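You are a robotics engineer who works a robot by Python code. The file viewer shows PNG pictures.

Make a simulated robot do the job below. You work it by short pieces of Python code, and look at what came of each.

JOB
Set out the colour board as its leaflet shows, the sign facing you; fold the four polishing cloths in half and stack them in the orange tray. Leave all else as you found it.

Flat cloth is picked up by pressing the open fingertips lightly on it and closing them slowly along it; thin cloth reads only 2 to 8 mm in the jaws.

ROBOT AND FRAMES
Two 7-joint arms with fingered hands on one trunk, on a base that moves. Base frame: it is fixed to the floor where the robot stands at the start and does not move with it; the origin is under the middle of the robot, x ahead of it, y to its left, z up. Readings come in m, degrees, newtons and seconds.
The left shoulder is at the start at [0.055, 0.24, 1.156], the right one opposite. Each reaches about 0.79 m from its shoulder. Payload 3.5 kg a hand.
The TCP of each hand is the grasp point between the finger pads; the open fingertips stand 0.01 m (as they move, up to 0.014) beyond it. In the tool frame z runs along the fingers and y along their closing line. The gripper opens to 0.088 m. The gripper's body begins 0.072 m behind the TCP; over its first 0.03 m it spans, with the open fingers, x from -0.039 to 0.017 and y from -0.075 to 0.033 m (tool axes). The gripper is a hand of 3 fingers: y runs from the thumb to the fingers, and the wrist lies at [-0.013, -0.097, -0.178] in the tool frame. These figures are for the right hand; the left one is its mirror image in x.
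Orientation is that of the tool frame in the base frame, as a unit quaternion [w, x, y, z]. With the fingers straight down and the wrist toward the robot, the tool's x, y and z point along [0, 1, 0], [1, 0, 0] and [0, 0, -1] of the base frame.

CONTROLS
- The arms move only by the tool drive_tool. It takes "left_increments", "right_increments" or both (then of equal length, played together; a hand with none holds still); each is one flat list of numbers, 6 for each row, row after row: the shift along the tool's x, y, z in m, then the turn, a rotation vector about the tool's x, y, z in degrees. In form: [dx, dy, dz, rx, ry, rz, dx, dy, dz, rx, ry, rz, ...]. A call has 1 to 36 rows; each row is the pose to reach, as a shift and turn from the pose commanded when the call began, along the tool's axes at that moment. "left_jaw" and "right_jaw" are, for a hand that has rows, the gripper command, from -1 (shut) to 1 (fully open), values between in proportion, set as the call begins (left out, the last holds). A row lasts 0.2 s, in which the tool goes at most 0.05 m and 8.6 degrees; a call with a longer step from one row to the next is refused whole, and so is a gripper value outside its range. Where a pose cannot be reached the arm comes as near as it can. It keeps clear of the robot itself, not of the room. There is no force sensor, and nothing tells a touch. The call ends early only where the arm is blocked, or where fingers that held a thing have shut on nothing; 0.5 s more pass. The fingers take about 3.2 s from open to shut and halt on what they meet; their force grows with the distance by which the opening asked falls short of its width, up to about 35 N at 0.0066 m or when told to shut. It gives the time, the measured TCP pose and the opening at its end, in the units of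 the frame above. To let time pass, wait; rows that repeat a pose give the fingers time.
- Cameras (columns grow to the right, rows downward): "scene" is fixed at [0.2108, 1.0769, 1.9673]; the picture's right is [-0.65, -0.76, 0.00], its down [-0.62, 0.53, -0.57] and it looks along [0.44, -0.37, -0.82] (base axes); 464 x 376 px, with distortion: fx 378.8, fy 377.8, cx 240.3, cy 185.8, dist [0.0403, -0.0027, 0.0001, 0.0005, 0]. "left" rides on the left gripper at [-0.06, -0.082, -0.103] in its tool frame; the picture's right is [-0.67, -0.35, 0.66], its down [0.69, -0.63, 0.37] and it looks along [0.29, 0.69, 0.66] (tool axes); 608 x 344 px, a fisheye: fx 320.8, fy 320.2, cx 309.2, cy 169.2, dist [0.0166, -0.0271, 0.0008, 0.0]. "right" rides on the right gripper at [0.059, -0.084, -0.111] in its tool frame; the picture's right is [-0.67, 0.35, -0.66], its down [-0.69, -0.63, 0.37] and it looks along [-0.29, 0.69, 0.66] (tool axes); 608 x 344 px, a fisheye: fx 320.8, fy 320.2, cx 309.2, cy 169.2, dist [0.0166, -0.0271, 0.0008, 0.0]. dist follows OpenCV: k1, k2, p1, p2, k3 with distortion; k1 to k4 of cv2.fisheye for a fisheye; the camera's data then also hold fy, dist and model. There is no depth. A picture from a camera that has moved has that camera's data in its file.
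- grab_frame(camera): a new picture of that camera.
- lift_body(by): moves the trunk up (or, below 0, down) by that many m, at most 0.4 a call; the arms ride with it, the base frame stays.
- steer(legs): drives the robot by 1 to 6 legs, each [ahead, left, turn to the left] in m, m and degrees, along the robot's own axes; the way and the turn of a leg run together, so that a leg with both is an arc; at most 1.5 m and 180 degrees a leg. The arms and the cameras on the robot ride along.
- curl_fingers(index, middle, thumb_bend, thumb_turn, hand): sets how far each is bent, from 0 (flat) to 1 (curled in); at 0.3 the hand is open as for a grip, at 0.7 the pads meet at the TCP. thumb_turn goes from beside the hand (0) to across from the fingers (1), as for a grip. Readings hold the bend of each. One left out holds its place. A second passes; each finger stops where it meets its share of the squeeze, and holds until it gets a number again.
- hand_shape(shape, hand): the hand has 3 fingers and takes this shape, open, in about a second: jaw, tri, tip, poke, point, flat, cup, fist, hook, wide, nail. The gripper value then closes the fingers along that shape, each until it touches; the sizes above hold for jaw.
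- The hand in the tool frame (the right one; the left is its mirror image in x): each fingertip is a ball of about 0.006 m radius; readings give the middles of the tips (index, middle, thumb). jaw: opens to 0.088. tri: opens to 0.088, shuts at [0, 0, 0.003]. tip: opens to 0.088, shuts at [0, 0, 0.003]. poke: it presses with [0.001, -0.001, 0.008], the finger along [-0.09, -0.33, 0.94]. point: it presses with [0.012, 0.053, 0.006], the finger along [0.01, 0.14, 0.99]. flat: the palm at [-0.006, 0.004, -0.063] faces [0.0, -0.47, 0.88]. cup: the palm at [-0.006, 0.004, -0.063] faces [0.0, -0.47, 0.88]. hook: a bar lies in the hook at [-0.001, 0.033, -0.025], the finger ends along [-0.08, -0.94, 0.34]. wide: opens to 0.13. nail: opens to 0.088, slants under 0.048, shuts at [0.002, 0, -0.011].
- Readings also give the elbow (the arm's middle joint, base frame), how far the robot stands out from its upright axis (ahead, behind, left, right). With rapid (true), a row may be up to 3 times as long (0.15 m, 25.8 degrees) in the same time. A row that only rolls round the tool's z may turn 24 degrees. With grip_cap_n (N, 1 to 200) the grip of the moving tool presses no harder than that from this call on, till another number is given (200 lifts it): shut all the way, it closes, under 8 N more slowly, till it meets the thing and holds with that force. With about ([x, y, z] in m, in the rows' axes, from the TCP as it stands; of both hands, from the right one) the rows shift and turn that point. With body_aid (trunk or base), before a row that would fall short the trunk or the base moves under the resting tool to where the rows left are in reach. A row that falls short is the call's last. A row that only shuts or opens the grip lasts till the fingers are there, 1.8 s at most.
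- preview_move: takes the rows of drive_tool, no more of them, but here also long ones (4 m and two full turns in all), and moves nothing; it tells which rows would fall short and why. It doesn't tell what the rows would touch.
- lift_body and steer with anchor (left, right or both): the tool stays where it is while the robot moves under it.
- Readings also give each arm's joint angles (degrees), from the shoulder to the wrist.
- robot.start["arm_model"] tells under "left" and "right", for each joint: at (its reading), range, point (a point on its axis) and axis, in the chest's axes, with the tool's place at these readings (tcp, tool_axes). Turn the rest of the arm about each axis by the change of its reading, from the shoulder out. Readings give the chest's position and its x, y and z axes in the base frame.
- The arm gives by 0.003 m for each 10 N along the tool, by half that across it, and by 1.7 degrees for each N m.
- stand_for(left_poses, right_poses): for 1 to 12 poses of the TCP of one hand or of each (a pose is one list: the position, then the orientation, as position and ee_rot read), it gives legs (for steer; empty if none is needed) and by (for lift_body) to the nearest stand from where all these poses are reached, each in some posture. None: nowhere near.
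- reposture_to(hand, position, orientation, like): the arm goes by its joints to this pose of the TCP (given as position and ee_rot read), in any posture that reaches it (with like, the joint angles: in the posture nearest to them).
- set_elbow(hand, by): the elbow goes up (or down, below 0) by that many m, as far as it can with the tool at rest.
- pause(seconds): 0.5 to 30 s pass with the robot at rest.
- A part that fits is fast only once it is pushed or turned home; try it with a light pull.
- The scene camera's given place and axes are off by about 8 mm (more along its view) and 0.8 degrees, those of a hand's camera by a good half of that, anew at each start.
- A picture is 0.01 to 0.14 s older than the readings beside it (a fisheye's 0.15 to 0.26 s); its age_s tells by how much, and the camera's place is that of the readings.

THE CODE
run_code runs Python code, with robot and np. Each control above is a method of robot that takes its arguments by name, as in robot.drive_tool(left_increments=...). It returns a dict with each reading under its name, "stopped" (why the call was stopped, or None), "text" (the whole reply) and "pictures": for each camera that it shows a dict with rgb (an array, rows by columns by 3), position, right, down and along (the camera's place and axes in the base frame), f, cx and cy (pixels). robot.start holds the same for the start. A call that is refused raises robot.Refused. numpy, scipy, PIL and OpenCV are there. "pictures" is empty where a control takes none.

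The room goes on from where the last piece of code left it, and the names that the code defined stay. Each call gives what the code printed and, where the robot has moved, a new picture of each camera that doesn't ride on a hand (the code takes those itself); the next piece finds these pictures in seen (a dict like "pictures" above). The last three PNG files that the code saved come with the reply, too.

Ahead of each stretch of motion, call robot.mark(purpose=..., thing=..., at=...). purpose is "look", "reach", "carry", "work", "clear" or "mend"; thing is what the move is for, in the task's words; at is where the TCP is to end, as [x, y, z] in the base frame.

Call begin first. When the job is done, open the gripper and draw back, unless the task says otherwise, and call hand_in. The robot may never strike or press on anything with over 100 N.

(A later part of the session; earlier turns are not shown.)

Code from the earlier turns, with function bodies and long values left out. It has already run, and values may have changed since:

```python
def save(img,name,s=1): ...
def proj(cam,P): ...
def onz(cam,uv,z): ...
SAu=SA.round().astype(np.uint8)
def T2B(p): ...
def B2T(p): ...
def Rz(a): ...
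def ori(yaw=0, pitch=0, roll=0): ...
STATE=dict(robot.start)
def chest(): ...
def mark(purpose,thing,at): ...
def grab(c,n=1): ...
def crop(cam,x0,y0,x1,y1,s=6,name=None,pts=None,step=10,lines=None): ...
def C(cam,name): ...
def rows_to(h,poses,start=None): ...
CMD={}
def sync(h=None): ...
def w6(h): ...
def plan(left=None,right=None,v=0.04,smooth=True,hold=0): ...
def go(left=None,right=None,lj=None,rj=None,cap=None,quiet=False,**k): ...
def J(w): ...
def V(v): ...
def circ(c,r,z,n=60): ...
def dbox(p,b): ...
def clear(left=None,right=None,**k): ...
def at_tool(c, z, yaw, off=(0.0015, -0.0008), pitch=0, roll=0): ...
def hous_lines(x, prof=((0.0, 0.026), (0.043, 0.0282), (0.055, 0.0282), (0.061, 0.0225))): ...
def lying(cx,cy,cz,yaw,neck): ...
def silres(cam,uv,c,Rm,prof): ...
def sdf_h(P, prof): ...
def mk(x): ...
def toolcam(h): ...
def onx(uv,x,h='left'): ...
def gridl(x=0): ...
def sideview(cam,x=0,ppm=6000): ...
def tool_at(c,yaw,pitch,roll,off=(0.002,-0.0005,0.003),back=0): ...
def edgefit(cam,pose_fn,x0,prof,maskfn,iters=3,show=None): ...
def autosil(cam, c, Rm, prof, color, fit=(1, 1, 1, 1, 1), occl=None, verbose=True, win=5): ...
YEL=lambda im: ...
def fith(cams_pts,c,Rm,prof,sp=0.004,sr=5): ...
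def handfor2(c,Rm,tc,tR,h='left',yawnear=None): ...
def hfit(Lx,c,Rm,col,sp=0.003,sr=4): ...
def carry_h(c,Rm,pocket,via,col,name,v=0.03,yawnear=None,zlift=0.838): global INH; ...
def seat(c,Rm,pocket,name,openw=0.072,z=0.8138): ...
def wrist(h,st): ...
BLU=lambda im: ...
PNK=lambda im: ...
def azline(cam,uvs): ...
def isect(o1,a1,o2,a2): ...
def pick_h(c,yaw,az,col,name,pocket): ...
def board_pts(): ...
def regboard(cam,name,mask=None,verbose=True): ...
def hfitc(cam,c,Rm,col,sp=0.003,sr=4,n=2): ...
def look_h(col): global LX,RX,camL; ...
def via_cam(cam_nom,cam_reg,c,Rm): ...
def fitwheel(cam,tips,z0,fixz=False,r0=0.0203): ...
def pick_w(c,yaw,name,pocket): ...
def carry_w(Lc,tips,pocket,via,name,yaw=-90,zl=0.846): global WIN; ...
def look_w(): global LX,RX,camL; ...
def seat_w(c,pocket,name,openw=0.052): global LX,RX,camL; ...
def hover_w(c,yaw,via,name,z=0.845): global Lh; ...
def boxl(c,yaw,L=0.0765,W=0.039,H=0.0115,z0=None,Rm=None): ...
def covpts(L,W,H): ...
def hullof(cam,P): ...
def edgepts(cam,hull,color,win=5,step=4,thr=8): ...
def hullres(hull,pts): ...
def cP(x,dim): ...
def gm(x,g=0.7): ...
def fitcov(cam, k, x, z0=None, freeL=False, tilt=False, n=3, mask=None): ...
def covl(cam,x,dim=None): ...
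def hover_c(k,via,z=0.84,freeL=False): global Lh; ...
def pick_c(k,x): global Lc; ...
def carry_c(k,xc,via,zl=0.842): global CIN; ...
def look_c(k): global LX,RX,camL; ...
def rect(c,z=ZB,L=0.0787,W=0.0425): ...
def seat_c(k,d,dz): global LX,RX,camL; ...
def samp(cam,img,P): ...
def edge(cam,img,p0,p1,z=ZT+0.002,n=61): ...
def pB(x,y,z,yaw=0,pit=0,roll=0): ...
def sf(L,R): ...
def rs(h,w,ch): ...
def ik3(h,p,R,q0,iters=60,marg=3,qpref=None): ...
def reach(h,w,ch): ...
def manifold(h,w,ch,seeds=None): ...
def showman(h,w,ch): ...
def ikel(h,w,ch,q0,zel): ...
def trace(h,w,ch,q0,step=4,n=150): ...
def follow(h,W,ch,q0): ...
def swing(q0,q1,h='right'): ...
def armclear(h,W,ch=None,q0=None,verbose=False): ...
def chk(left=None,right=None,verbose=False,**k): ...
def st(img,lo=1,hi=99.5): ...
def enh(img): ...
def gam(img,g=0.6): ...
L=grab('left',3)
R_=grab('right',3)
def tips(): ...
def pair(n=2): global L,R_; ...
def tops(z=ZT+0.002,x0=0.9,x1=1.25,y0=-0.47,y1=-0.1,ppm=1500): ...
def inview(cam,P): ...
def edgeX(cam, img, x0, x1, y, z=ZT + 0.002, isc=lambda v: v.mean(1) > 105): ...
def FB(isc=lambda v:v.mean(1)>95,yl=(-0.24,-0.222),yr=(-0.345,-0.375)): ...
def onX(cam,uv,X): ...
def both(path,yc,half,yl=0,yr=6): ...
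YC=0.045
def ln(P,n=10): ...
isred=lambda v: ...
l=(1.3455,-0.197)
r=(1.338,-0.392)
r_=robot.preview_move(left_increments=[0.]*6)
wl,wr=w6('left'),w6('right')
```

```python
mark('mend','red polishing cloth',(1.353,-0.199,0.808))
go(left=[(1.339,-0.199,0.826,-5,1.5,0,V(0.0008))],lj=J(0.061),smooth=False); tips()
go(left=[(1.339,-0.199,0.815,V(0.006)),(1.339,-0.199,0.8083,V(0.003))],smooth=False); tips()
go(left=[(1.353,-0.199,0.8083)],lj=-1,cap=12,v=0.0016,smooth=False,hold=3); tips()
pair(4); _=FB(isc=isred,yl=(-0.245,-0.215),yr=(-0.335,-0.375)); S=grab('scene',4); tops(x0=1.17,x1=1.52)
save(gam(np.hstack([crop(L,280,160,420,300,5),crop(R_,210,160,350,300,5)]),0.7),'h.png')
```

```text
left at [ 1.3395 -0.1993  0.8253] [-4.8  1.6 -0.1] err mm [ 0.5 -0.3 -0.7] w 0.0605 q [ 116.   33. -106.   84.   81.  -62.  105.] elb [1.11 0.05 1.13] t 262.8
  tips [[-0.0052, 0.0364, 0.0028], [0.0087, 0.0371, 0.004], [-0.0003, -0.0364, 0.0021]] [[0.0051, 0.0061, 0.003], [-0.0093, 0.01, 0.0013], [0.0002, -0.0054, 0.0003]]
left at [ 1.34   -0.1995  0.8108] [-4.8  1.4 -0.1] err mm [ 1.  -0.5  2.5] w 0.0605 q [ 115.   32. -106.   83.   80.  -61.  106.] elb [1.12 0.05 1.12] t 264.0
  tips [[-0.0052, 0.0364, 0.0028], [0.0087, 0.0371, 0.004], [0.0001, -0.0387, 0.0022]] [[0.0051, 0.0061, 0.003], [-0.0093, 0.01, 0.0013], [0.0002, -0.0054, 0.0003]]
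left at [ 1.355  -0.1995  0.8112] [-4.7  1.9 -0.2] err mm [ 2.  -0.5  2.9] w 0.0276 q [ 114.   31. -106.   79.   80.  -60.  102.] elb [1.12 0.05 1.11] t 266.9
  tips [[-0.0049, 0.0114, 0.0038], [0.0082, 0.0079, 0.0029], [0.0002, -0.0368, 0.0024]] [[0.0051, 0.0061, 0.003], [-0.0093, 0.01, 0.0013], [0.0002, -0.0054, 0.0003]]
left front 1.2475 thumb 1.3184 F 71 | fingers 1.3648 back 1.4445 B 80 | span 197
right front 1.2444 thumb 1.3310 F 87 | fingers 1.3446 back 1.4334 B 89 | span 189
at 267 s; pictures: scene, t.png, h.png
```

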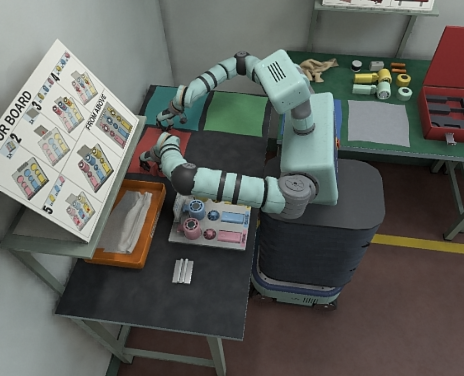

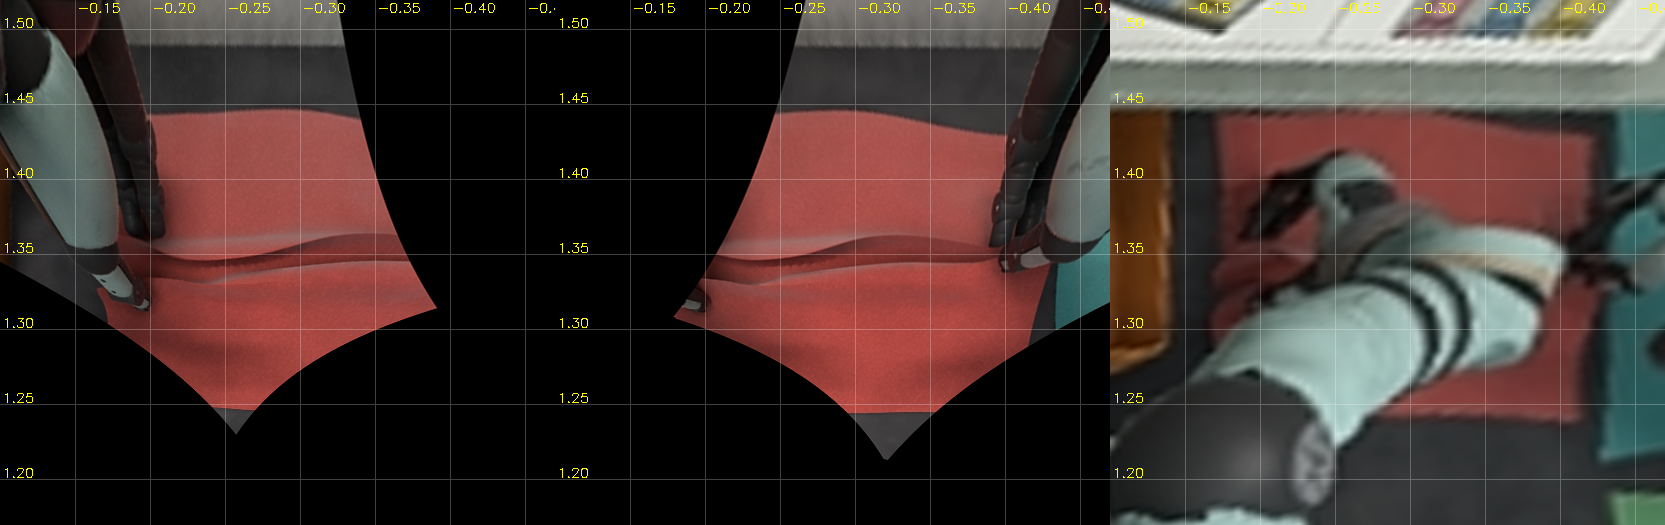

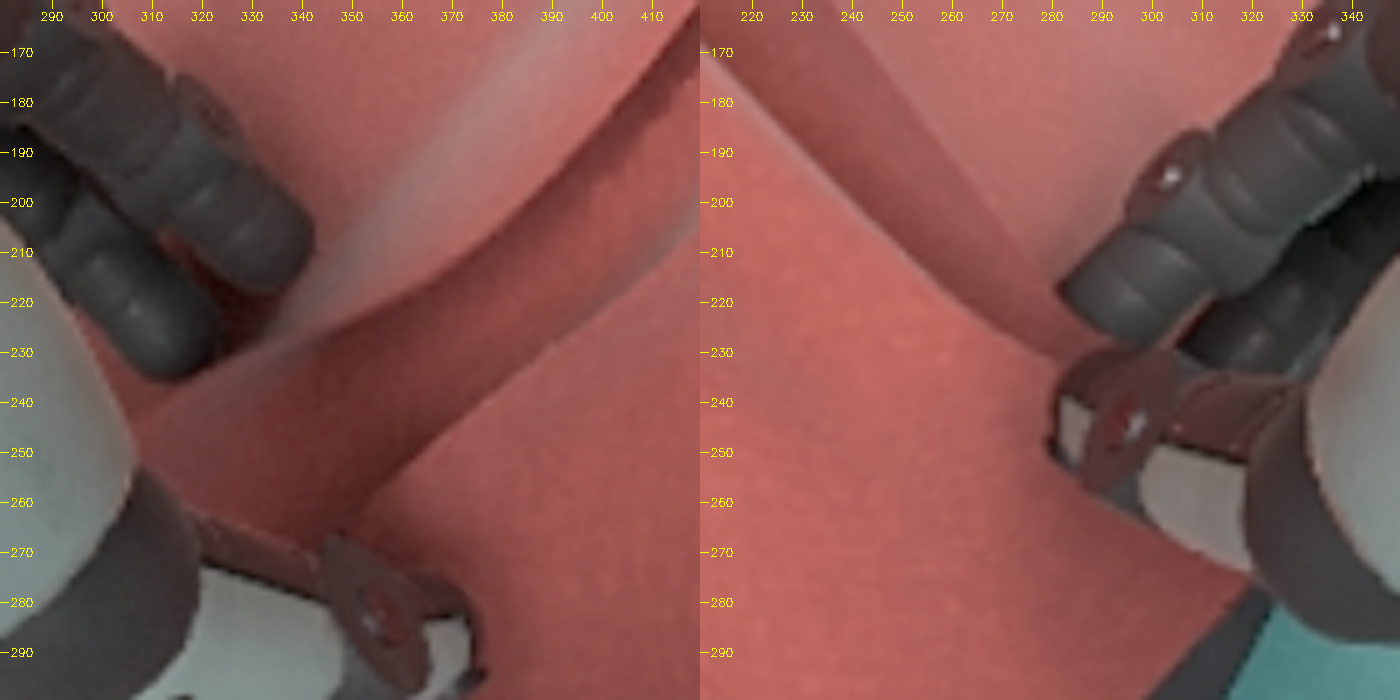

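```python
go(left=[(1.353,-0.199,0.8099,-5,1.2,0)],lj=-1,cap=12,v=0.001,smooth=False,hold=6); tips()
pair(4); _=FB(isc=isred,yl=(-0.24,-0.215),yr=(-0.335,-0.375)); S=grab('scene',4); tops(x0=1.17,x1=1.52)
save(gam(np.hstack([crop(L,280,160,420,300,5),crop(R_,210,160,350,300,5)]),0.7),'h.png')
```

```text
left at [ 1.3533 -0.1994  0.811 ] [-4.7  1.6 -0.1] err mm [ 0.3 -0.4  1.1] w 0.0022 q [ 114.   31. -106.   80.   80.  -60.  102.] elb [1.12 0.05 1.11] t 270.1
  tips [[-0.0043, -0.0063, -0.0002], [0.0086, -0.0039, 0.0018], [-0.0012, -0.0178, 0.0024]] [[0.0051, 0.0061, 0.003], [-0.0093, 0.01, 0.0013], [0.0002, -0.0054, 0.0003]]
left front 1.2588 thumb 1.3356 F 77 | fingers 1.3485 back 1.4343 B 86 | span 175
right front 1.2488 thumb 1.3309 F 82 | fingers 1.3444 back 1.4298 B 85 | span 181
at 270 s; pictures: scene, t.png, h.png
```

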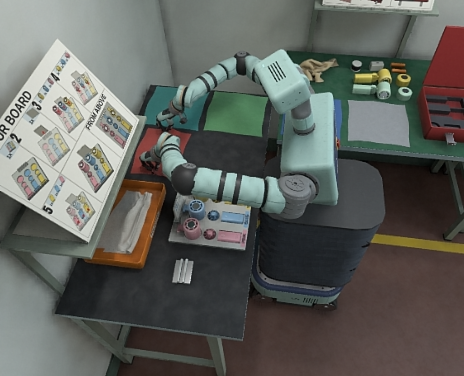

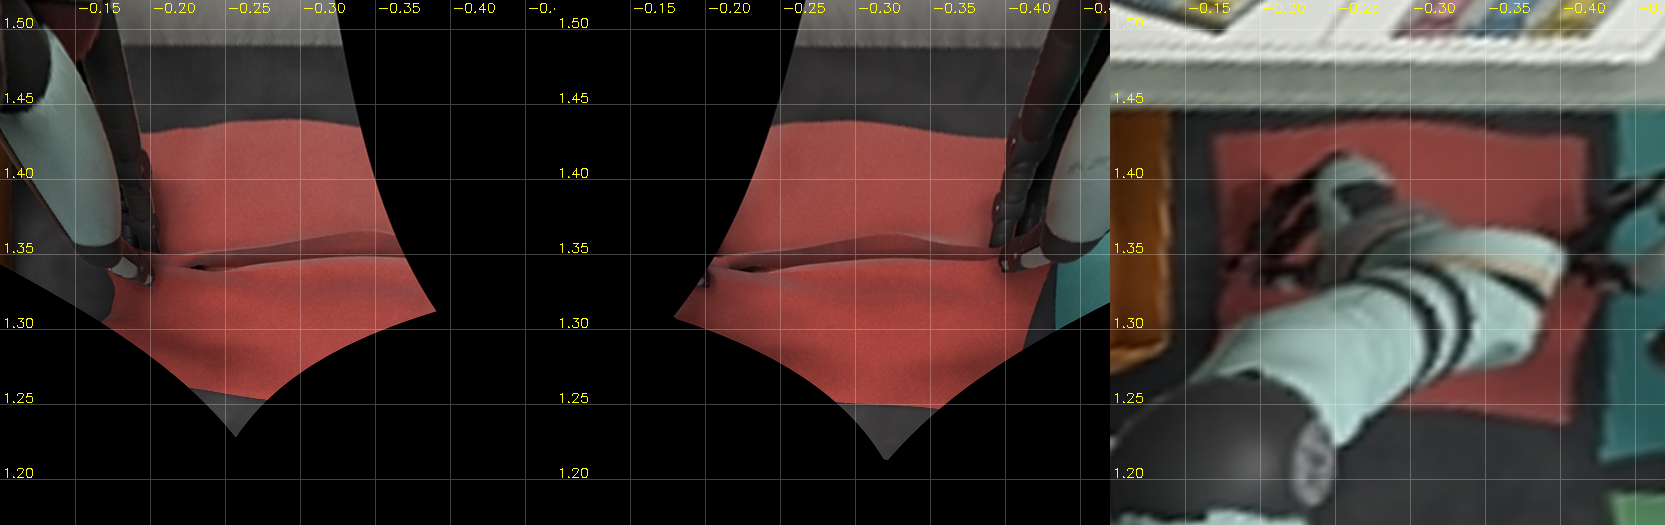

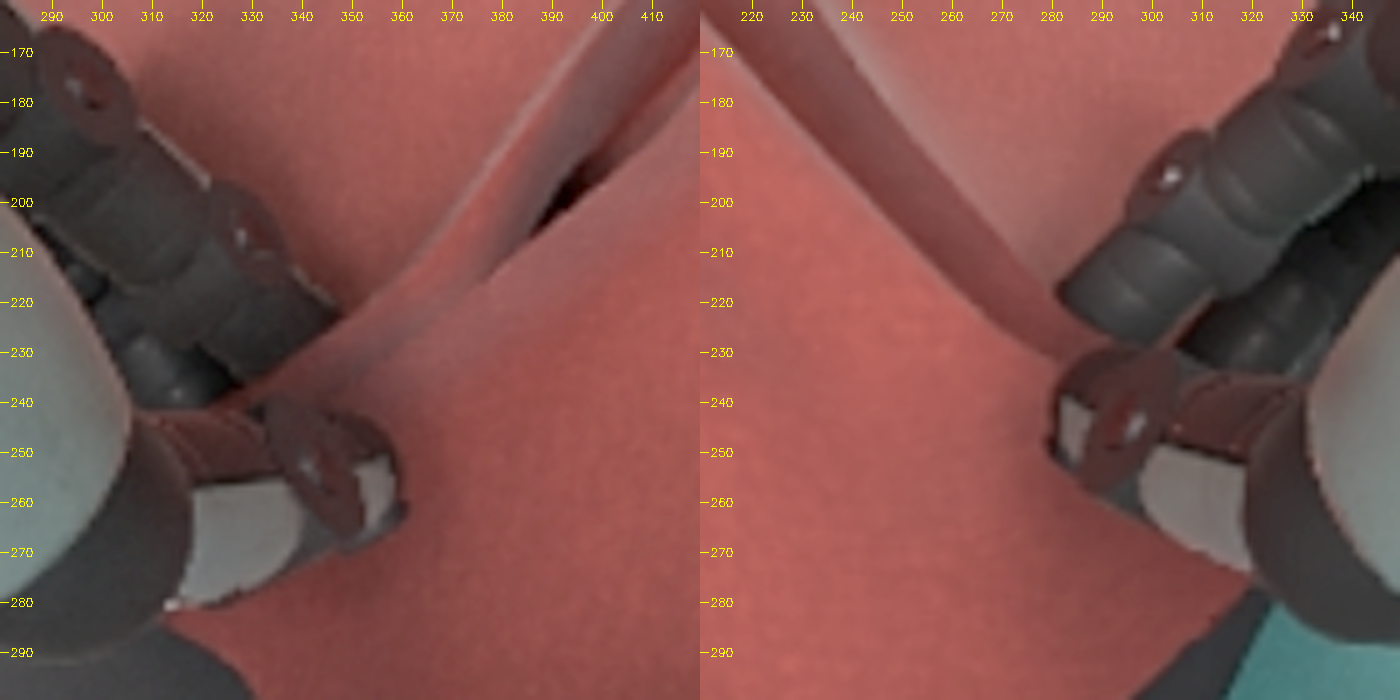

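```python
mark('work','red polishing cloth',(1.335,-0.197,0.93))
LP=[(1.352,-0.199,0.82,-5,1.2,0,V(0.004)),(1.348,-0.199,0.85,-4,4,0,V(0.01)),(1.34,-0.198,0.90,-4,14,0,V(0.018))]
RP=[(1.336,-0.3916,0.831,2,0.6,0,V(0.004)),(1.337,-0.392,0.85,3,4,0,V(0.01)),(1.335,-0.392,0.90,3,14,0,V(0.018))]
r_=chk(left=LP,right=RP)
go(left=LP,right=RP,cap=10,hold=1); tips()
a=pair(3); S=grab('scene',4); save(a,'a.png'); crop(S,110,90,230,200,8,'s.png')
```

```text
left {'sign': (0.079, 'fore', 0), 'hous': (0.094, 'fore', 0), 'shelf': (0.063, 'fore', 6), 'table': (0.061, 'knuckle', 0)} maxerr 0.0002 elbow zmin 1.109
right {'sign': (0.259, 'cam', 1), 'hous': (0.211, 'cam', 0), 'shelf': (0.218, 'cam', 9), 'table': (0.078, 'knuckle', 0)} maxerr 0.0001 elbow zmin 1.017
10 rows: every row is in reach
left 
left at [ 1.341  -0.1984  0.8995] [-4.4 13.9  0.4] err mm [ 1.  -0.4 -0.5] w 0.0009 q [ 124.   37. -107.   95.   72.  -68.  119.] elb [1.1  0.07 1.17] t 272.5
right at [ 1.3359 -0.392   0.8993] [ 2.9 13.8 -0.1] err mm [ 0.9  0.  -0.7] w 0.0077 q [ 79.  68. -57. 111.  65. -79.  88.] elb [ 1.03 -0.64  1.04] t 272.5
  tips [[-0.0031, -0.0063, 0.0004], [0.0107, -0.0044, 0.0026], [-0.0012, -0.0178, 0.0024]] [[0.0051, 0.0061, 0.003], [-0.0093, 0.01, 0.0013], [-0.0006, -0.0042, 0.0003]]
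at 273 s; pictures: scene, a.png, s.png
```

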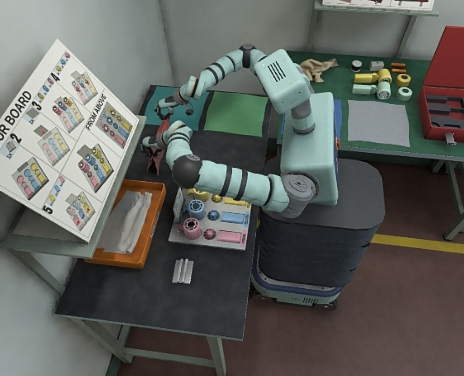

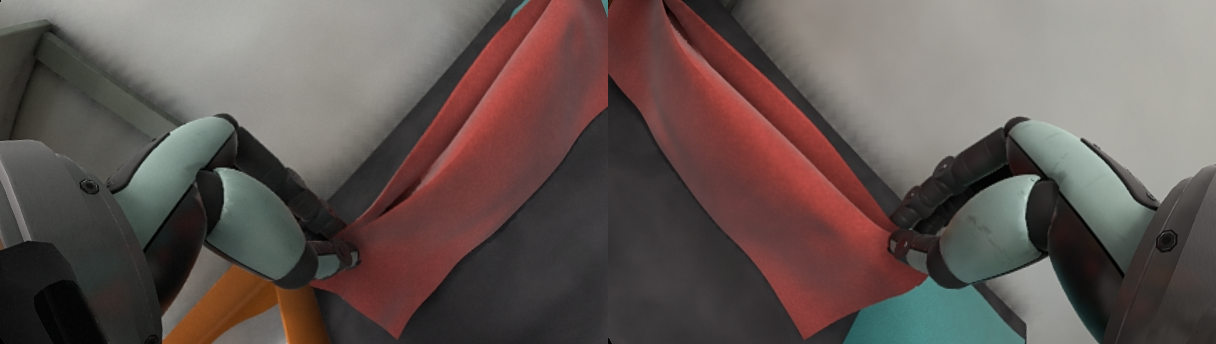

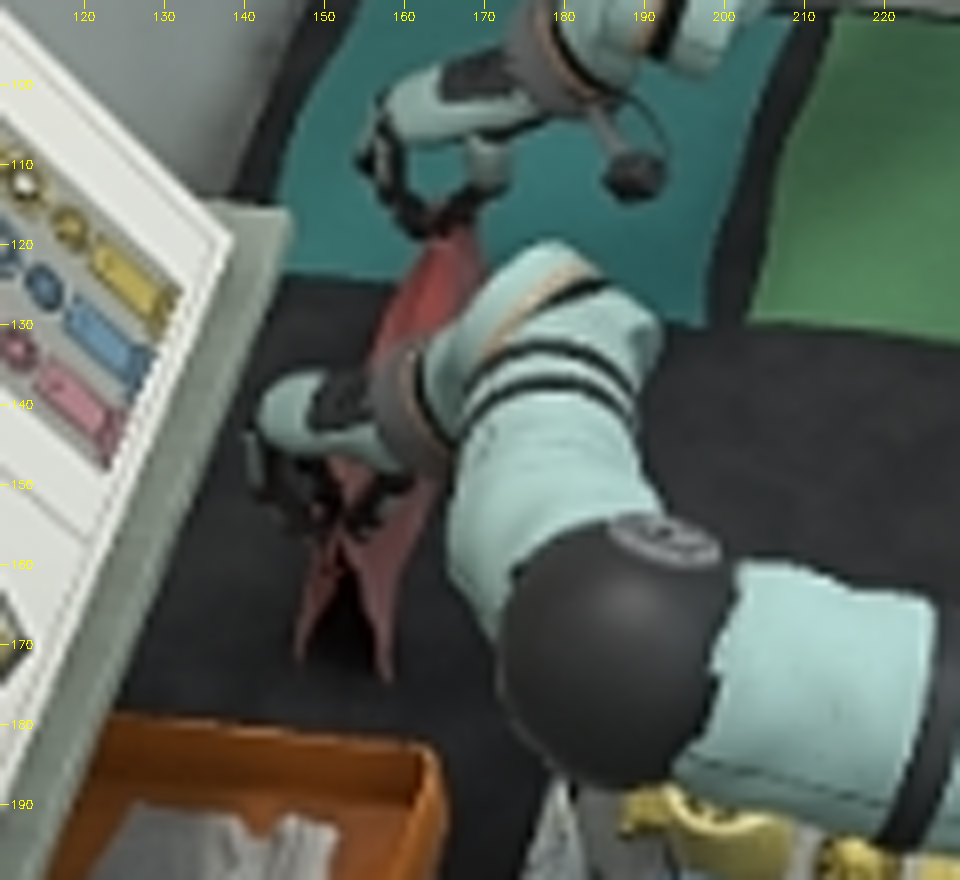

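```python
def offX(P,dx): return [(p[0]+dx,)+tuple(p[1:]) for p in P]
half=0.097
path=[(1.335,-0.335,0.965,28),(1.38,-0.09,0.97,33),(1.405,0,0.96,35),(1.435,0,0.922,35,V(0.02)),(1.426,0,0.897,32,V(0.014)),(1.398,0,0.882,26,V(0.014)),(1.372,0,0.866,19,V(0.014)),(1.351,0,0.846,10,V(0.014)),(1.340,0,0.834,5,V(0.01))]
LP,RP=both(path,YC,half,-2,8); LP=offX(LP,0.008)
r_=chk(left=LP,right=RP,v=0.035)
if 'every row' in r_['text']:
    mark('carry','red polishing cloth',LP[-1][:3])
    go(left=LP[:4],right=RP[:4],v=0.035); tips(); a=pair(1); save(gam(a,0.7),'a.png')
```

```text
left {'sign': (0.053, 'cam', 25), 'hous': (0.065, 'cam', 25), 'shelf': (0.047, 'fore', 10), 'table': (0.083, 'knuckle', 25)} maxerr 0.0002 elbow zmin 1.128
right {'sign': (0.023, 'cam', 25), 'hous': (0.055, 'cam', 25), 'shelf': (0.051, 'fore', 10), 'table': (0.083, 'knuckle', 25)} maxerr 0.0001 elbow zmin 0.992
26 rows: every row is in reach
left 
left at [1.4435 0.1423 0.9211] [-1.9 35.1 -0.1] err mm [ 0.5  0.3 -0.9] w 0.0009 q [ 107.   77. -109.   90.   14.  -31.  119.] elb [1.01 0.26 1.13] t 278.0
right at [ 1.4346 -0.0515  0.9207] [ 8.1 34.8 -0. ] err mm [-0.4  0.5 -1.3] w 0.0074 q [100.   8. -68.  54.  30. -69.  97.] elb [ 1.1  -0.34  1.02] t 278.0
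  tips [[-0.0031, -0.0063, 0.0004], [0.0099, -0.0039, 0.0032], [-0.0012, -0.0178, 0.0024]] [[0.0051, 0.0061, 0.003], [-0.009, 0.0086, 0.0024], [-0.0001, -0.0049, 0.0007]]
at 278 s; pictures: scene, a.png
```

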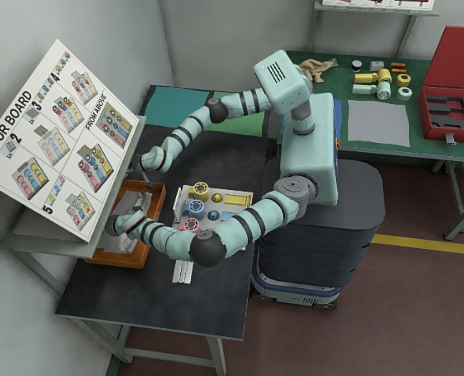

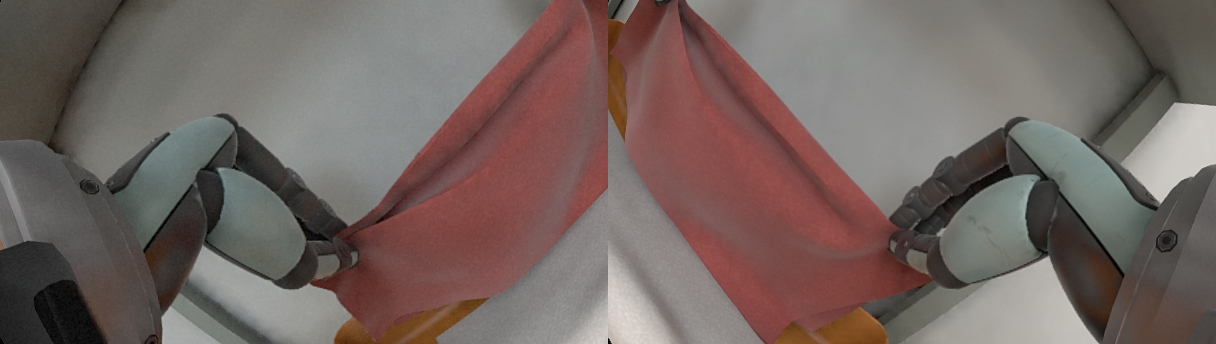

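```python
go(left=LP[4:],right=RP[4:],hold=1); tips()
a=pair(3); S=grab('scene',4); save(gam(a,0.7),'a.png'); tops(z=0.814,x0=1.24,x1=1.52,y0=-0.14,y1=0.24)
```

```text
left at [1.3491 0.1422 0.834 ] [-1.9  5.1 -0.1] err mm [ 1.1  0.2 -0. ] w 0.0009 q [ 123.   74. -134.   96.   67.  -25.   79.] elb [1.01 0.25 1.17] t 281.1
right at [ 1.3398 -0.0518  0.8334] [ 8.3  4.7 -0.1] err mm [-0.2  0.2 -0.6] w 0.0074 q [ 94.   6. -61.  60.  59. -89.  90.] elb [ 1.1  -0.34  0.99] t 281.1
  tips [[-0.0031, -0.0063, 0.0004], [0.01, -0.0041, 0.0016], [-0.0012, -0.0178, 0.0024]] [[0.0051, 0.0061, 0.003], [-0.009, 0.0086, 0.0024], [0.0001, -0.0041, 0.0]]
at 281 s; pictures: scene, a.png, t.png
```

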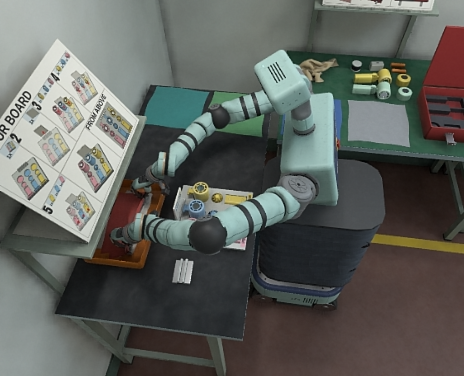

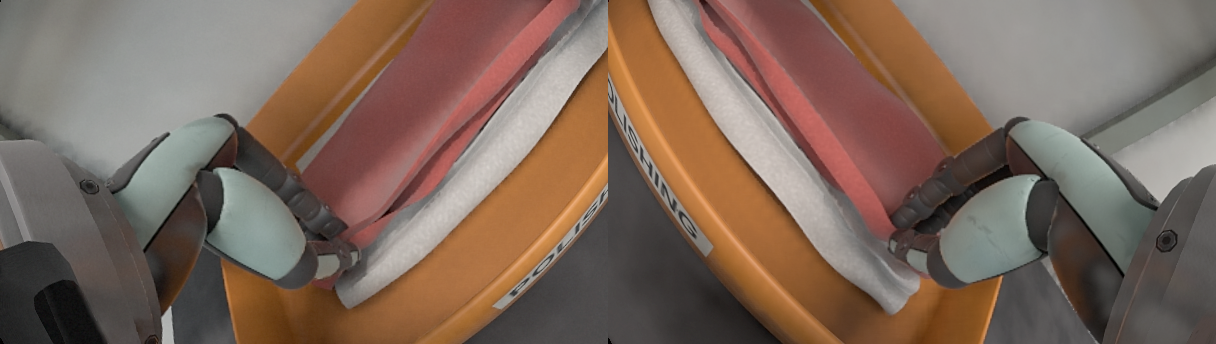

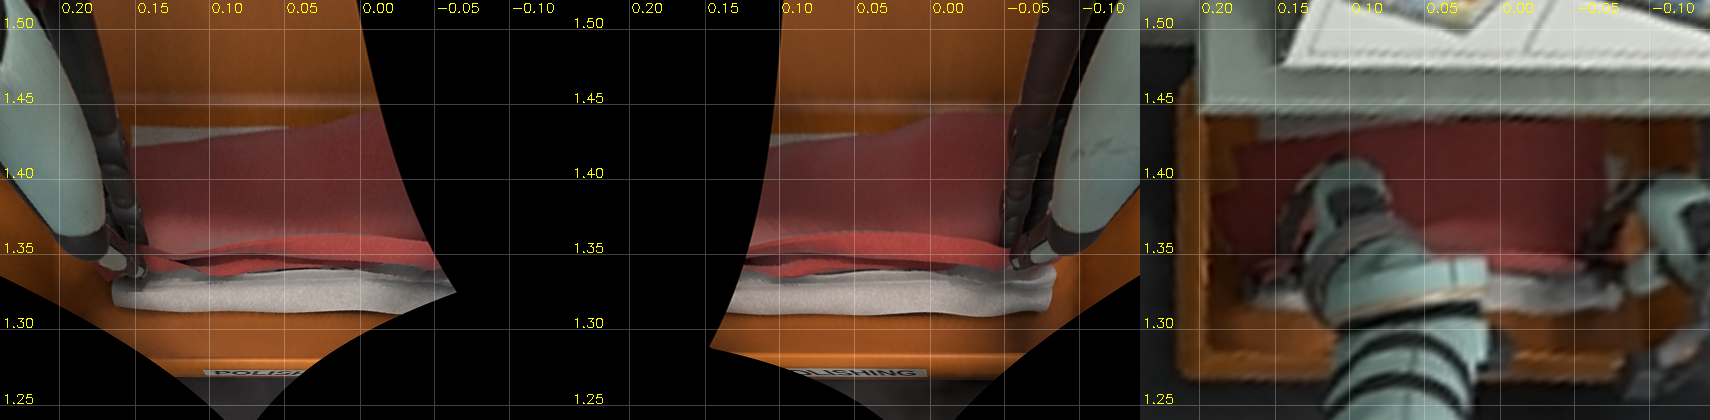

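```python
def release(name,x,z,dxl=0.0,dxr=0.0,back=0.012):
    global S
    mark('clear',name,(1.335,YC+half,0.895))
    LP,RP=both([(x-back,0,z+0.001,4,V(0.002))],YC,half,-2,8); LP=offX(LP,dxl); RP=offX(RP,dxr)
    go(left=LP,right=RP,lj=J(0.042),rj=J(0.042),smooth=False,hold=1); tips(); a=pair(1)
    LP,RP=both([(x-back,0,z+0.022,5,V(0.012)),(1.335,0,0.895,10,V(0.02))],YC,half,-2,8); LP=offX(LP[:1],dxl)+LP[1:]; RP=offX(RP[:1],dxr)+RP[1:]
    go(left=LP,right=RP,hold=1,lj=J(0.055),rj=J(0.055))
    b=pair(4); S=grab('scene',4); save(gam(np.vstack([a,b]),0.7),'a.png'); tops(z=z-0.018,x0=1.24,x1=1.52,y0=-0.14,y1=0.24)
release('red polishing cloth',1.340,0.834,dxl=0.008)
```

```text
left at [1.3367 0.1429 0.8348] [-2.  4.  0.] err mm [ 0.7  0.9 -0.2] w 0.0403 q [ 118.   79. -124.   99.   71.  -32.   74.] elb [1.   0.27 1.16] t 283.0
right at [ 1.3275 -0.0521  0.8345] [ 8.3  4.2 -0.2] err mm [-0.5 -0.1 -0.5] w 0.0418 q [ 93.   7. -61.  64.  60. -93.  93.] elb [ 1.1  -0.34  0.99] t 283.0
  tips [[-0.005, 0.0271, 0.003], [0.0101, 0.0266, 0.0031], [-0.0003, -0.0278, 0.0035]] [[0.0052, 0.0274, 0.0025], [-0.009, 0.027, 0.0027], [-0.0002, -0.0276, 0.0022]]
left at [1.3355 0.1423 0.8948] [-2.   9.8 -0.1] err mm [ 0.5  0.3 -0.2] w 0.0546 q [ 123.   86. -121.  105.   70.  -37.   75.] elb [0.97 0.28 1.17] t 284.6
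right at [ 1.3341 -0.0521  0.8947] [ 8.3  9.8 -0.4] err mm [-0.9 -0.1 -0.3] w 0.0542 q [ 98.  10. -59.  69.  61. -97.  96.] elb [ 1.11 -0.35  1.01] t 284.6
at 285 s; pictures: scene, a.png, t.png
```

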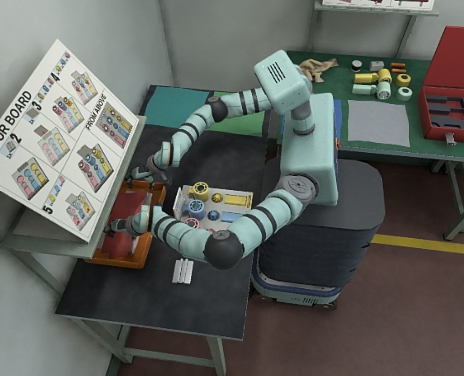

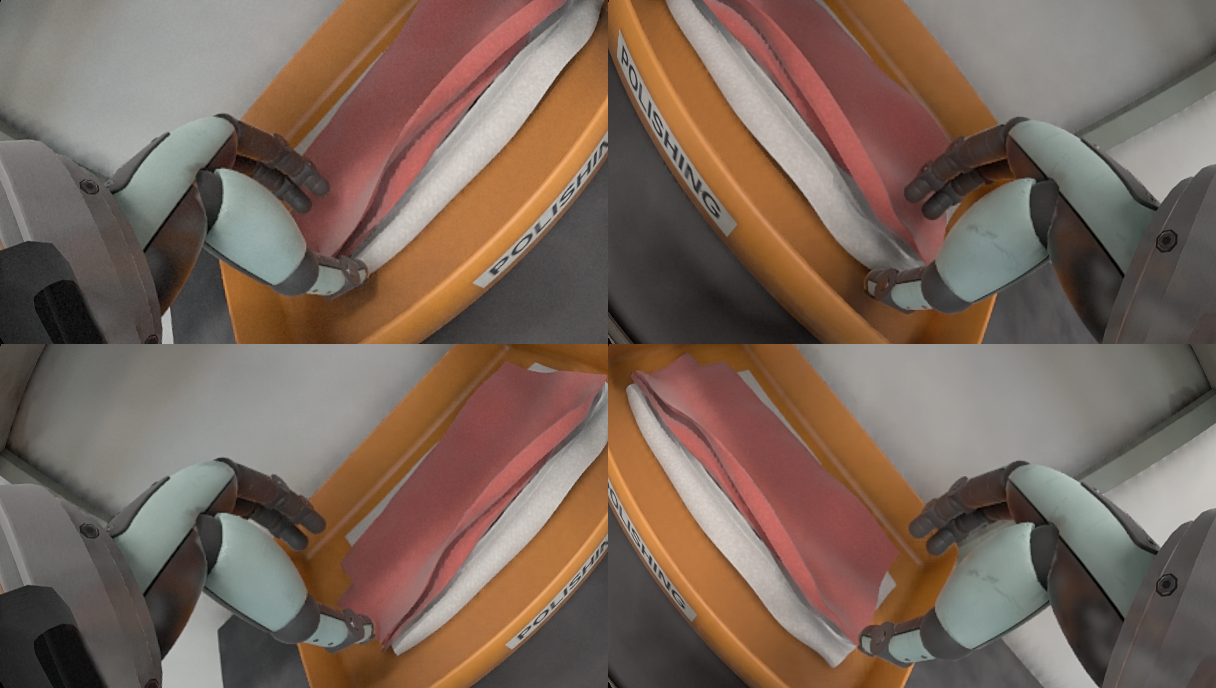

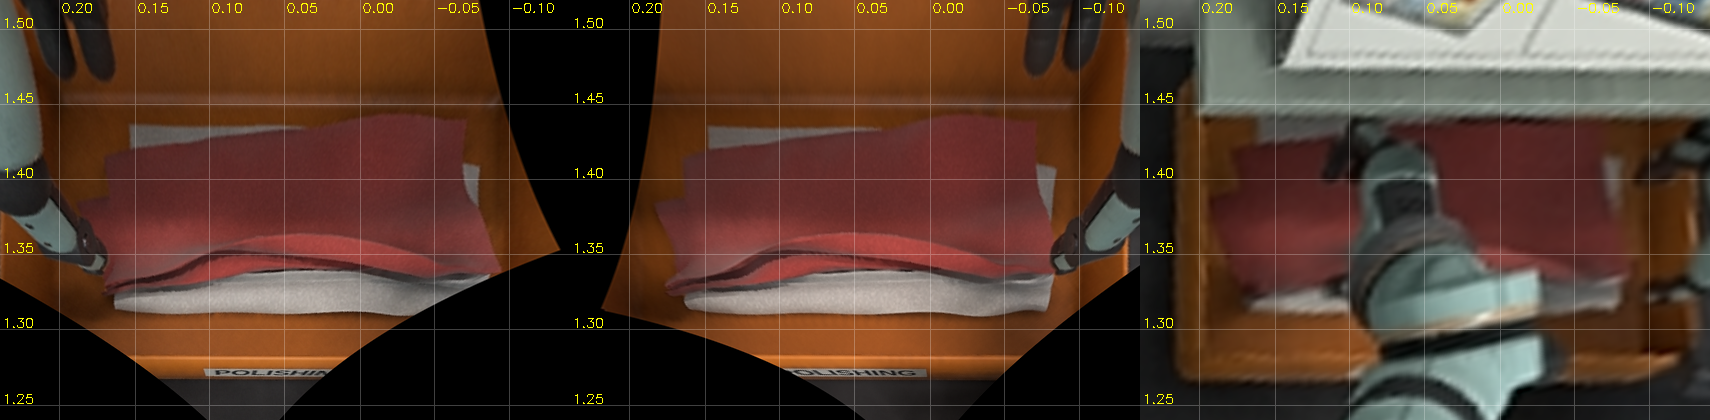

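```python
l=(1.072,-0.461); r=(1.065,-0.655)
LP=[(1.33,-0.10,0.895,-5,8,0),(1.26,-0.28,0.885,-8,4,0),(1.11,-0.44,0.86,-8,1,0),l+(0.835,-7,0.7,0),l+(0.82,V(0.012))]
RP=[(1.33,-0.30,0.895,6,8,0),(1.26,-0.48,0.885,4,4,0),(1.11,-0.635,0.86,1,1,0),r+(0.835,1,0.7,0),r+(0.82,V(0.012))]
path=[(1.12,-0.58,0.94,8),(1.28,-0.38,0.975,24),(1.38,-0.09,0.975,33),(1.405,0,0.965,35),(1.435,0,0.93,35,V(0.02))]
L3,R3=both(path,YC,half,-2,8)
r_=chk(left=LP+[l+(0.809,),l+(0.9,)]+L3,right=RP+[r+(0.809,),r+(0.9,)]+R3,verbose=False)
W=plan(LP,RP)
for h in W:
    F_=follow(h,W[h],chest(),STATE[h+'_joint angles']); print(h,F_[-1][0].round(),F_[-1][2][3].round(2))
```

```text
left {'sign': (0.06, 'cam', 1), 'hous': (0.096, 'flange', 7), 'shelf': (0.048, 'flange', 36), 'table': (0.074, 'knuckle', 18)} maxerr 0.0002 elbow zmin 1.142
right {'sign': (0.058, 'cam', 0), 'hous': (0.094, 'cam', 0), 'shelf': (0.053, 'flange', 37), 'table': (0.074, 'knuckle', 18)} maxerr 0.2805 elbow zmin 0.993
44 rows: left hand would fall short: row 14, 15, 16, 17, 18, 19, 20 (row 14: the arm would meet the robot's body; short by 0.025 m and 0.0 degrees; another posture of the arm reaches the last pose; with body_aid the robot looks for a place from which the rows are in reach)
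left 
left [ 138.  -15. -101.   73.  105.  -80.  138.] [ 1.01 -0.19  1.14]
right [ 56. 132. -84. 132.  48. -10.  64.] [ 0.77 -0.68  1.21]
at 285 s; pictures: scene
```

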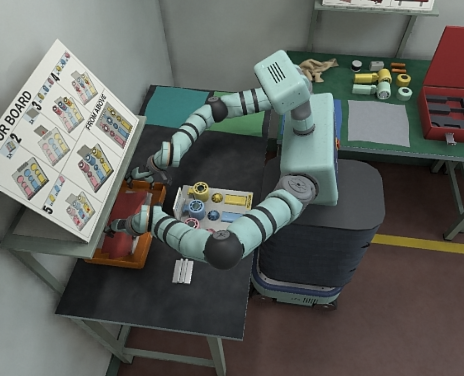

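```python
def baseT():
    b=STATE['robot x, y, heading']; p=B2T([b[0],b[1],0]); return np.array([p[0],p[1],b[2]-41.7])
def as_from(P,b):
    # waypoints P seen from base pose b, re-expressed for the present base pose
    b0=baseT(); d=b0[2]-b[2]; out=[]
    for p in P:
        q=(Rz(d)@np.array([p[0]-b[0],p[1]-b[1],0]))[:2]+b0[:2]; out.append((q[0],q[1],p[2],p[3]+d,p[4],p[5]))
    return out
def prevq(LP,RP):
    W=plan(LP,RP); n=len(W['left']); idx=np.unique(np.linspace(0,n-1,min(n,36)).round().astype(int))
    r=robot.preview_move(**{h+'_increments':rows_to(h,[(w[:3],ori(*w[3:])) for w in W[h][idx]],CMD[h]) for h in W}); return str(len(idx))+' '+r['text'].split('left fingertips')[0].replace('with body_aid the robot looks for a place from which the rows are in reach','')[:420]
for b in[(0.708,-0.22,0),(0.70,-0.21,-8),(0.695,-0.205,-15),(0.69,-0.20,-22)]:
    for nm,(l_,r_) in dict(green=((1.072,-0.461),(1.065,-0.655)),teal=((1.346,-0.463),(1.339,-0.657))).items():
        Lq=as_from([(1.30,-0.25,0.895,-8,5,0),l_+(0.87,-10,0,0),l_+(0.809,-10,0.7,0),l_+(0.88,-10,8,0)],b); Rq=as_from([(1.30,-0.45,0.895,0,5,0),r_+(0.87,-2,0,0),r_+(0.809,-2,0.7,0),r_+(0.88,-2,8,0)],b)
        print(b,nm,prevq(Lq,Rq))
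```

```text
(0.708, -0.22, 0) green 22 left hand would fall short: row 18, 19, 20, 21, 22 (row 18: the arm would meet the robot's body; short by 0.019 m and 0.0 degrees; no clear posture reaches the last pose from here; it does with the base -0.071 m ahead and -0.071 to the left and the trunk moved by 0.15; it does with the tool turned by [-7.0, -29.0, -3.0] degrees about the base axes; )

(0.708, -0.22, 0) teal 20 left hand would fall short: row 14, 15, 16, 17, 18, 19, 20 (row 14: the arm would meet the robot's body; short by 0.01 m and 0.0 degrees; no clear posture reaches the last pose from here; it does with the base 0.141 m ahead and -0.141 to the left and the trunk moved by 0.15; )

(0.7, -0.21, -8) green 20 every row is in reach

(0.7, -0.21, -8) teal 18 left hand would fall short: row 14, 15, 16, 17, 18 (row 14: the arm would meet the robot's body; short by 0.028 m and 0.0 degrees; the last pose is in reach with the trunk moved by -0.1 m; )

(0.695, -0.205, -15) green 18 every row is in reach

(0.695, -0.205, -15) teal 16 every row is in reach

(0.69, -0.2, -22) green 17 every row is in reach

(0.69, -0.2, -22) teal 14 every row is in reach
at 285 s; pictures: scene
```

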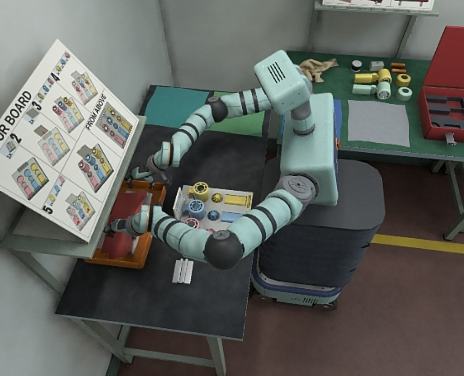

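```python
for b in[(0.70,-0.19,-8),(0.70,-0.19,-12),(0.695,-0.205,-15),(0.697,-0.195,-15)]:
    Lq=as_from([(1.40,0.142,0.965,-2,35,0),(1.435,0.142,0.93,-2,35,0),(1.34,0.142,0.845,-2,5,0)],b); Rq=as_from([(1.40,-0.052,0.965,8,35,0),(1.435,-0.052,0.93,8,35,0),(1.34,-0.052,0.845,8,5,0)],b)
    print(b,'tray',prevq(Lq,Rq))
    for nm,(l_,r_) in dict(green=((1.072,-0.461),(1.065,-0.655)),teal=((1.346,-0.463),(1.339,-0.657))).items():
        Lq=as_from([(1.30,-0.25,0.895,-8,5,0),l_+(0.87,-8,0,0),l_+(0.809,-8,0.7,0),l_+(0.88,-8,8,0)],b); Rq=as_from([(1.30,-0.45,0.895,0,5,0),r_+(0.87,0,0,0),r_+(0.809,0,0.7,0),r_+(0.88,0,8,0)],b)
        print(b,nm,prevq(Lq,Rq))
S=grab('scene',6); cs=C(S,'scene')
def skirt(b,z,f=0.18,bk=0.23,hw=0.16,r=0.07):
    P=[]
    for cx,cy,a0 in((f-r,hw-r,0),(-bk+r,hw-r,90),(-bk+r,-hw+r,180),(f-r,-hw+r,270)):
        for a in np.radians(np.linspace(a0,a0+90,7)): P.append((cx+r*np.cos(a),cy+r*np.sin(a),z))
    P=np.array(P+P[:1])@Rz(b[2]).T+[b[0],b[1],0]; return P
save(gam(crop(S,240,110,420,330,5,lines=[proj(cs,T2B(skirt(baseT(),0.80)))]),0.7),'s.png')
for b in[(0.695,-0.205,-15),(0.697,-0.195,-15)]: P=skirt(b,0.8); print(b,P[:,0].max(),P[:,1].min())
```

```text
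(0.7, -0.19, -8) tray 10 right hand would fall short: row 5, 6, 7, 8, 9, 10 (row 5: the arm would meet the robot's body; short by 0.019 m and 1.0 degrees; the last pose is in reach with the trunk moved by -0.05 m; )

(0.7, -0.19, -8) green 20 left hand would fall short: row 20 (row 20: the arm would meet the robot's body; short by 0.006 m and 1.0 degrees; the last pose is in reach with the trunk moved by 0.1 m; )

(0.7, -0.19, -8) teal 18 left hand would fall short: row 13, 14, 15, 16, 17, 18 (row 13: the arm would meet the robot's body; short by 0.018 m and 0.0 degrees; no clear posture reaches the last pose from here; it does with the base 0.2 m ahead and 0.0 to the left and the trunk moved by 0.15; )

(0.7, -0.19, -12) tray 10 right hand would fall short: row 4, 5, 6, 7, 8, 9, 10 (row 4: the arm would meet the robot's body; short by 0.026 m and 4.0 degrees; no clear posture reaches the last pose from here; it does with the base 0.071 m ahead and 0.071 to the left; it does with the tool turned by [29.0, 8.0, 2.0] degrees about the base axes; )

(0.7, -0.19, -12) green 19 every row is in reach

(0.7, -0.19, -12) teal 17 left hand would fall short: row 13, 14, 15, 16, 17 (row 13: the arm would meet the robot's body; short by 0.018 m and 0.0 degrees; the last pose is in reach with the trunk moved by -0.1 m; )

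(0.695, -0.205, -15) tray 12 right hand would fall short: row 4, 5, 6, 7, 8, 9, 10, 11, 12 (row 4: the arm would meet the robot's body; short by 0.031 m and 4.0 degrees; no clear posture reaches the last pose from here; it does with the base 0.071 m ahead and 0.071 to the left; )

(0.695, -0.205, -15) green 18 every row is in reach

(0.695, -0.205, -15) teal 16 every row is in reach

(0.697, -0.195, -15) tray 11 right hand would fall short: row 4, 5, 6, 7, 8, 9, 10, 11 (row 4: the arm would meet the robot's body; short by 0.038 m and 6.0 degrees; no clear posture reaches the last pose from here; it does with the base 0.071 m ahead and 0.071 to the left; )

(0.697, -0.195, -15) green 18 every row is in reach

(0.697, -0.195, -15) teal 16 every row is in reach

(0.695, -0.205, -15) 0.8945455549510243 -0.3904034193272934
(0.697, -0.195, -15) 0.8965455549510243 -0.38040341932729343
at 285 s; pictures: scene, s.png
```

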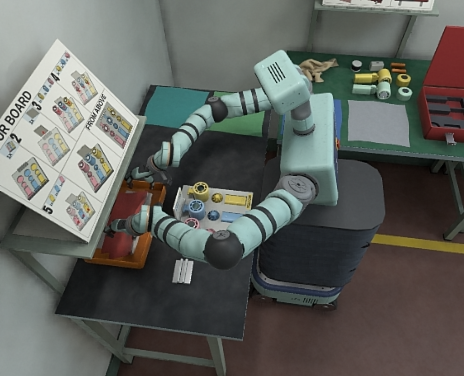

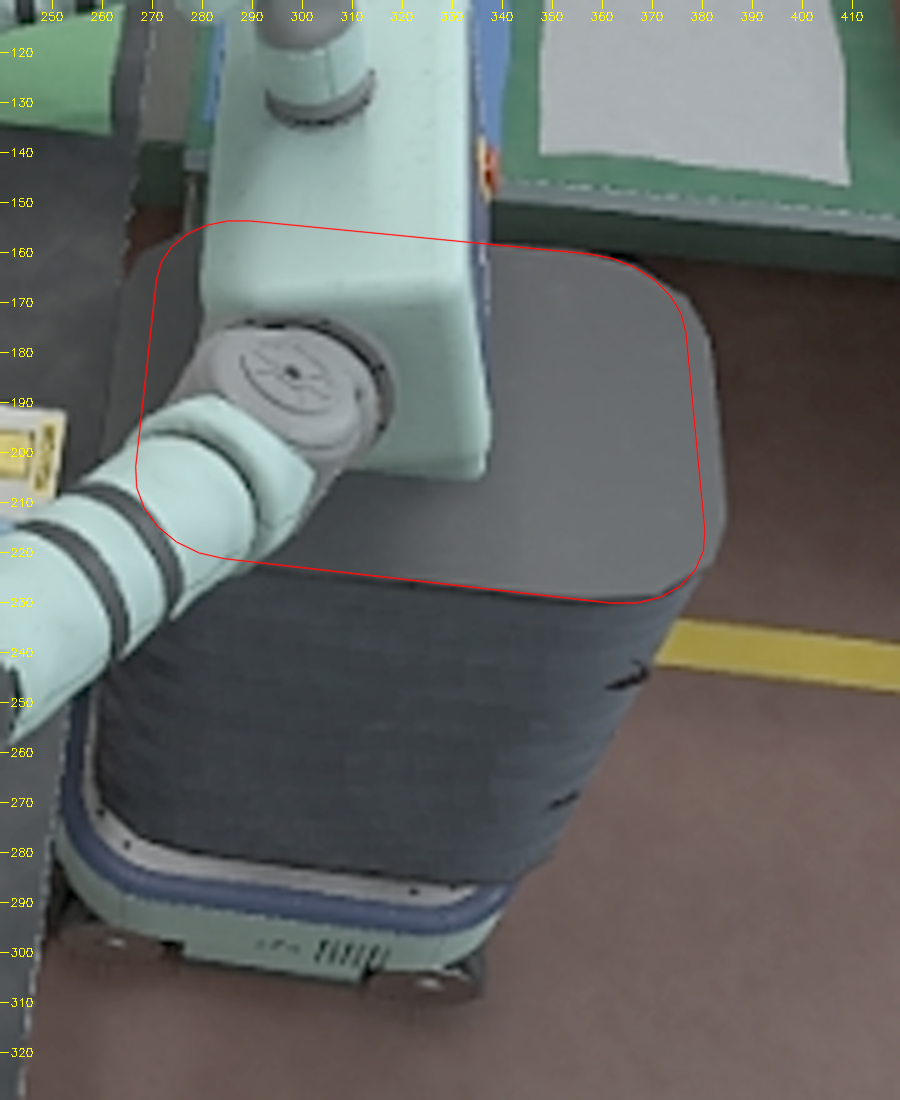

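```python
S=grab('scene',16); cs=C(S,'scene')
e=proj(cs,T2B(np.c_[np.full(20,0.917),np.linspace(-0.45,0.1,20),np.full(20,0.802)]))
def enh2(img): return np.clip((img.astype(float)-20)*2.6,0,255).astype(np.uint8)
a=enh2(crop(S,240,135,300,235,10)); b=enh2(crop(SAu,240,135,300,235,10)); c=enh2(crop(S,240,135,300,235,10,lines=[e]))
save(np.hstack([a,b,c]),'s.png')
for z in(0.77,0.79,0.81):
    print(z,[B2T(onz(cs,np.array([uv],float),z))[0][:2].round(3) for uv in[(338,158.3),(355,160),(320,226),(350,228.5),(383,195),(384.5,210)]])
```

```text
0.77 [array([ 0.617, -0.376]), array([ 0.549, -0.376]), array([ 0.688, -0.045]), array([ 0.581, -0.048]), array([ 0.451, -0.213]), array([ 0.452, -0.145])]
0.79 [array([ 0.621, -0.359]), array([ 0.554, -0.358]), array([ 0.691, -0.033]), array([ 0.586, -0.036]), array([ 0.458, -0.198]), array([ 0.459, -0.131])]
0.81 [array([ 0.626, -0.341]), array([ 0.56 , -0.341]), array([ 0.694, -0.021]), array([ 0.591, -0.024]), array([ 0.465, -0.184]), array([ 0.466, -0.118])]
at 285 s; pictures: s.png
```

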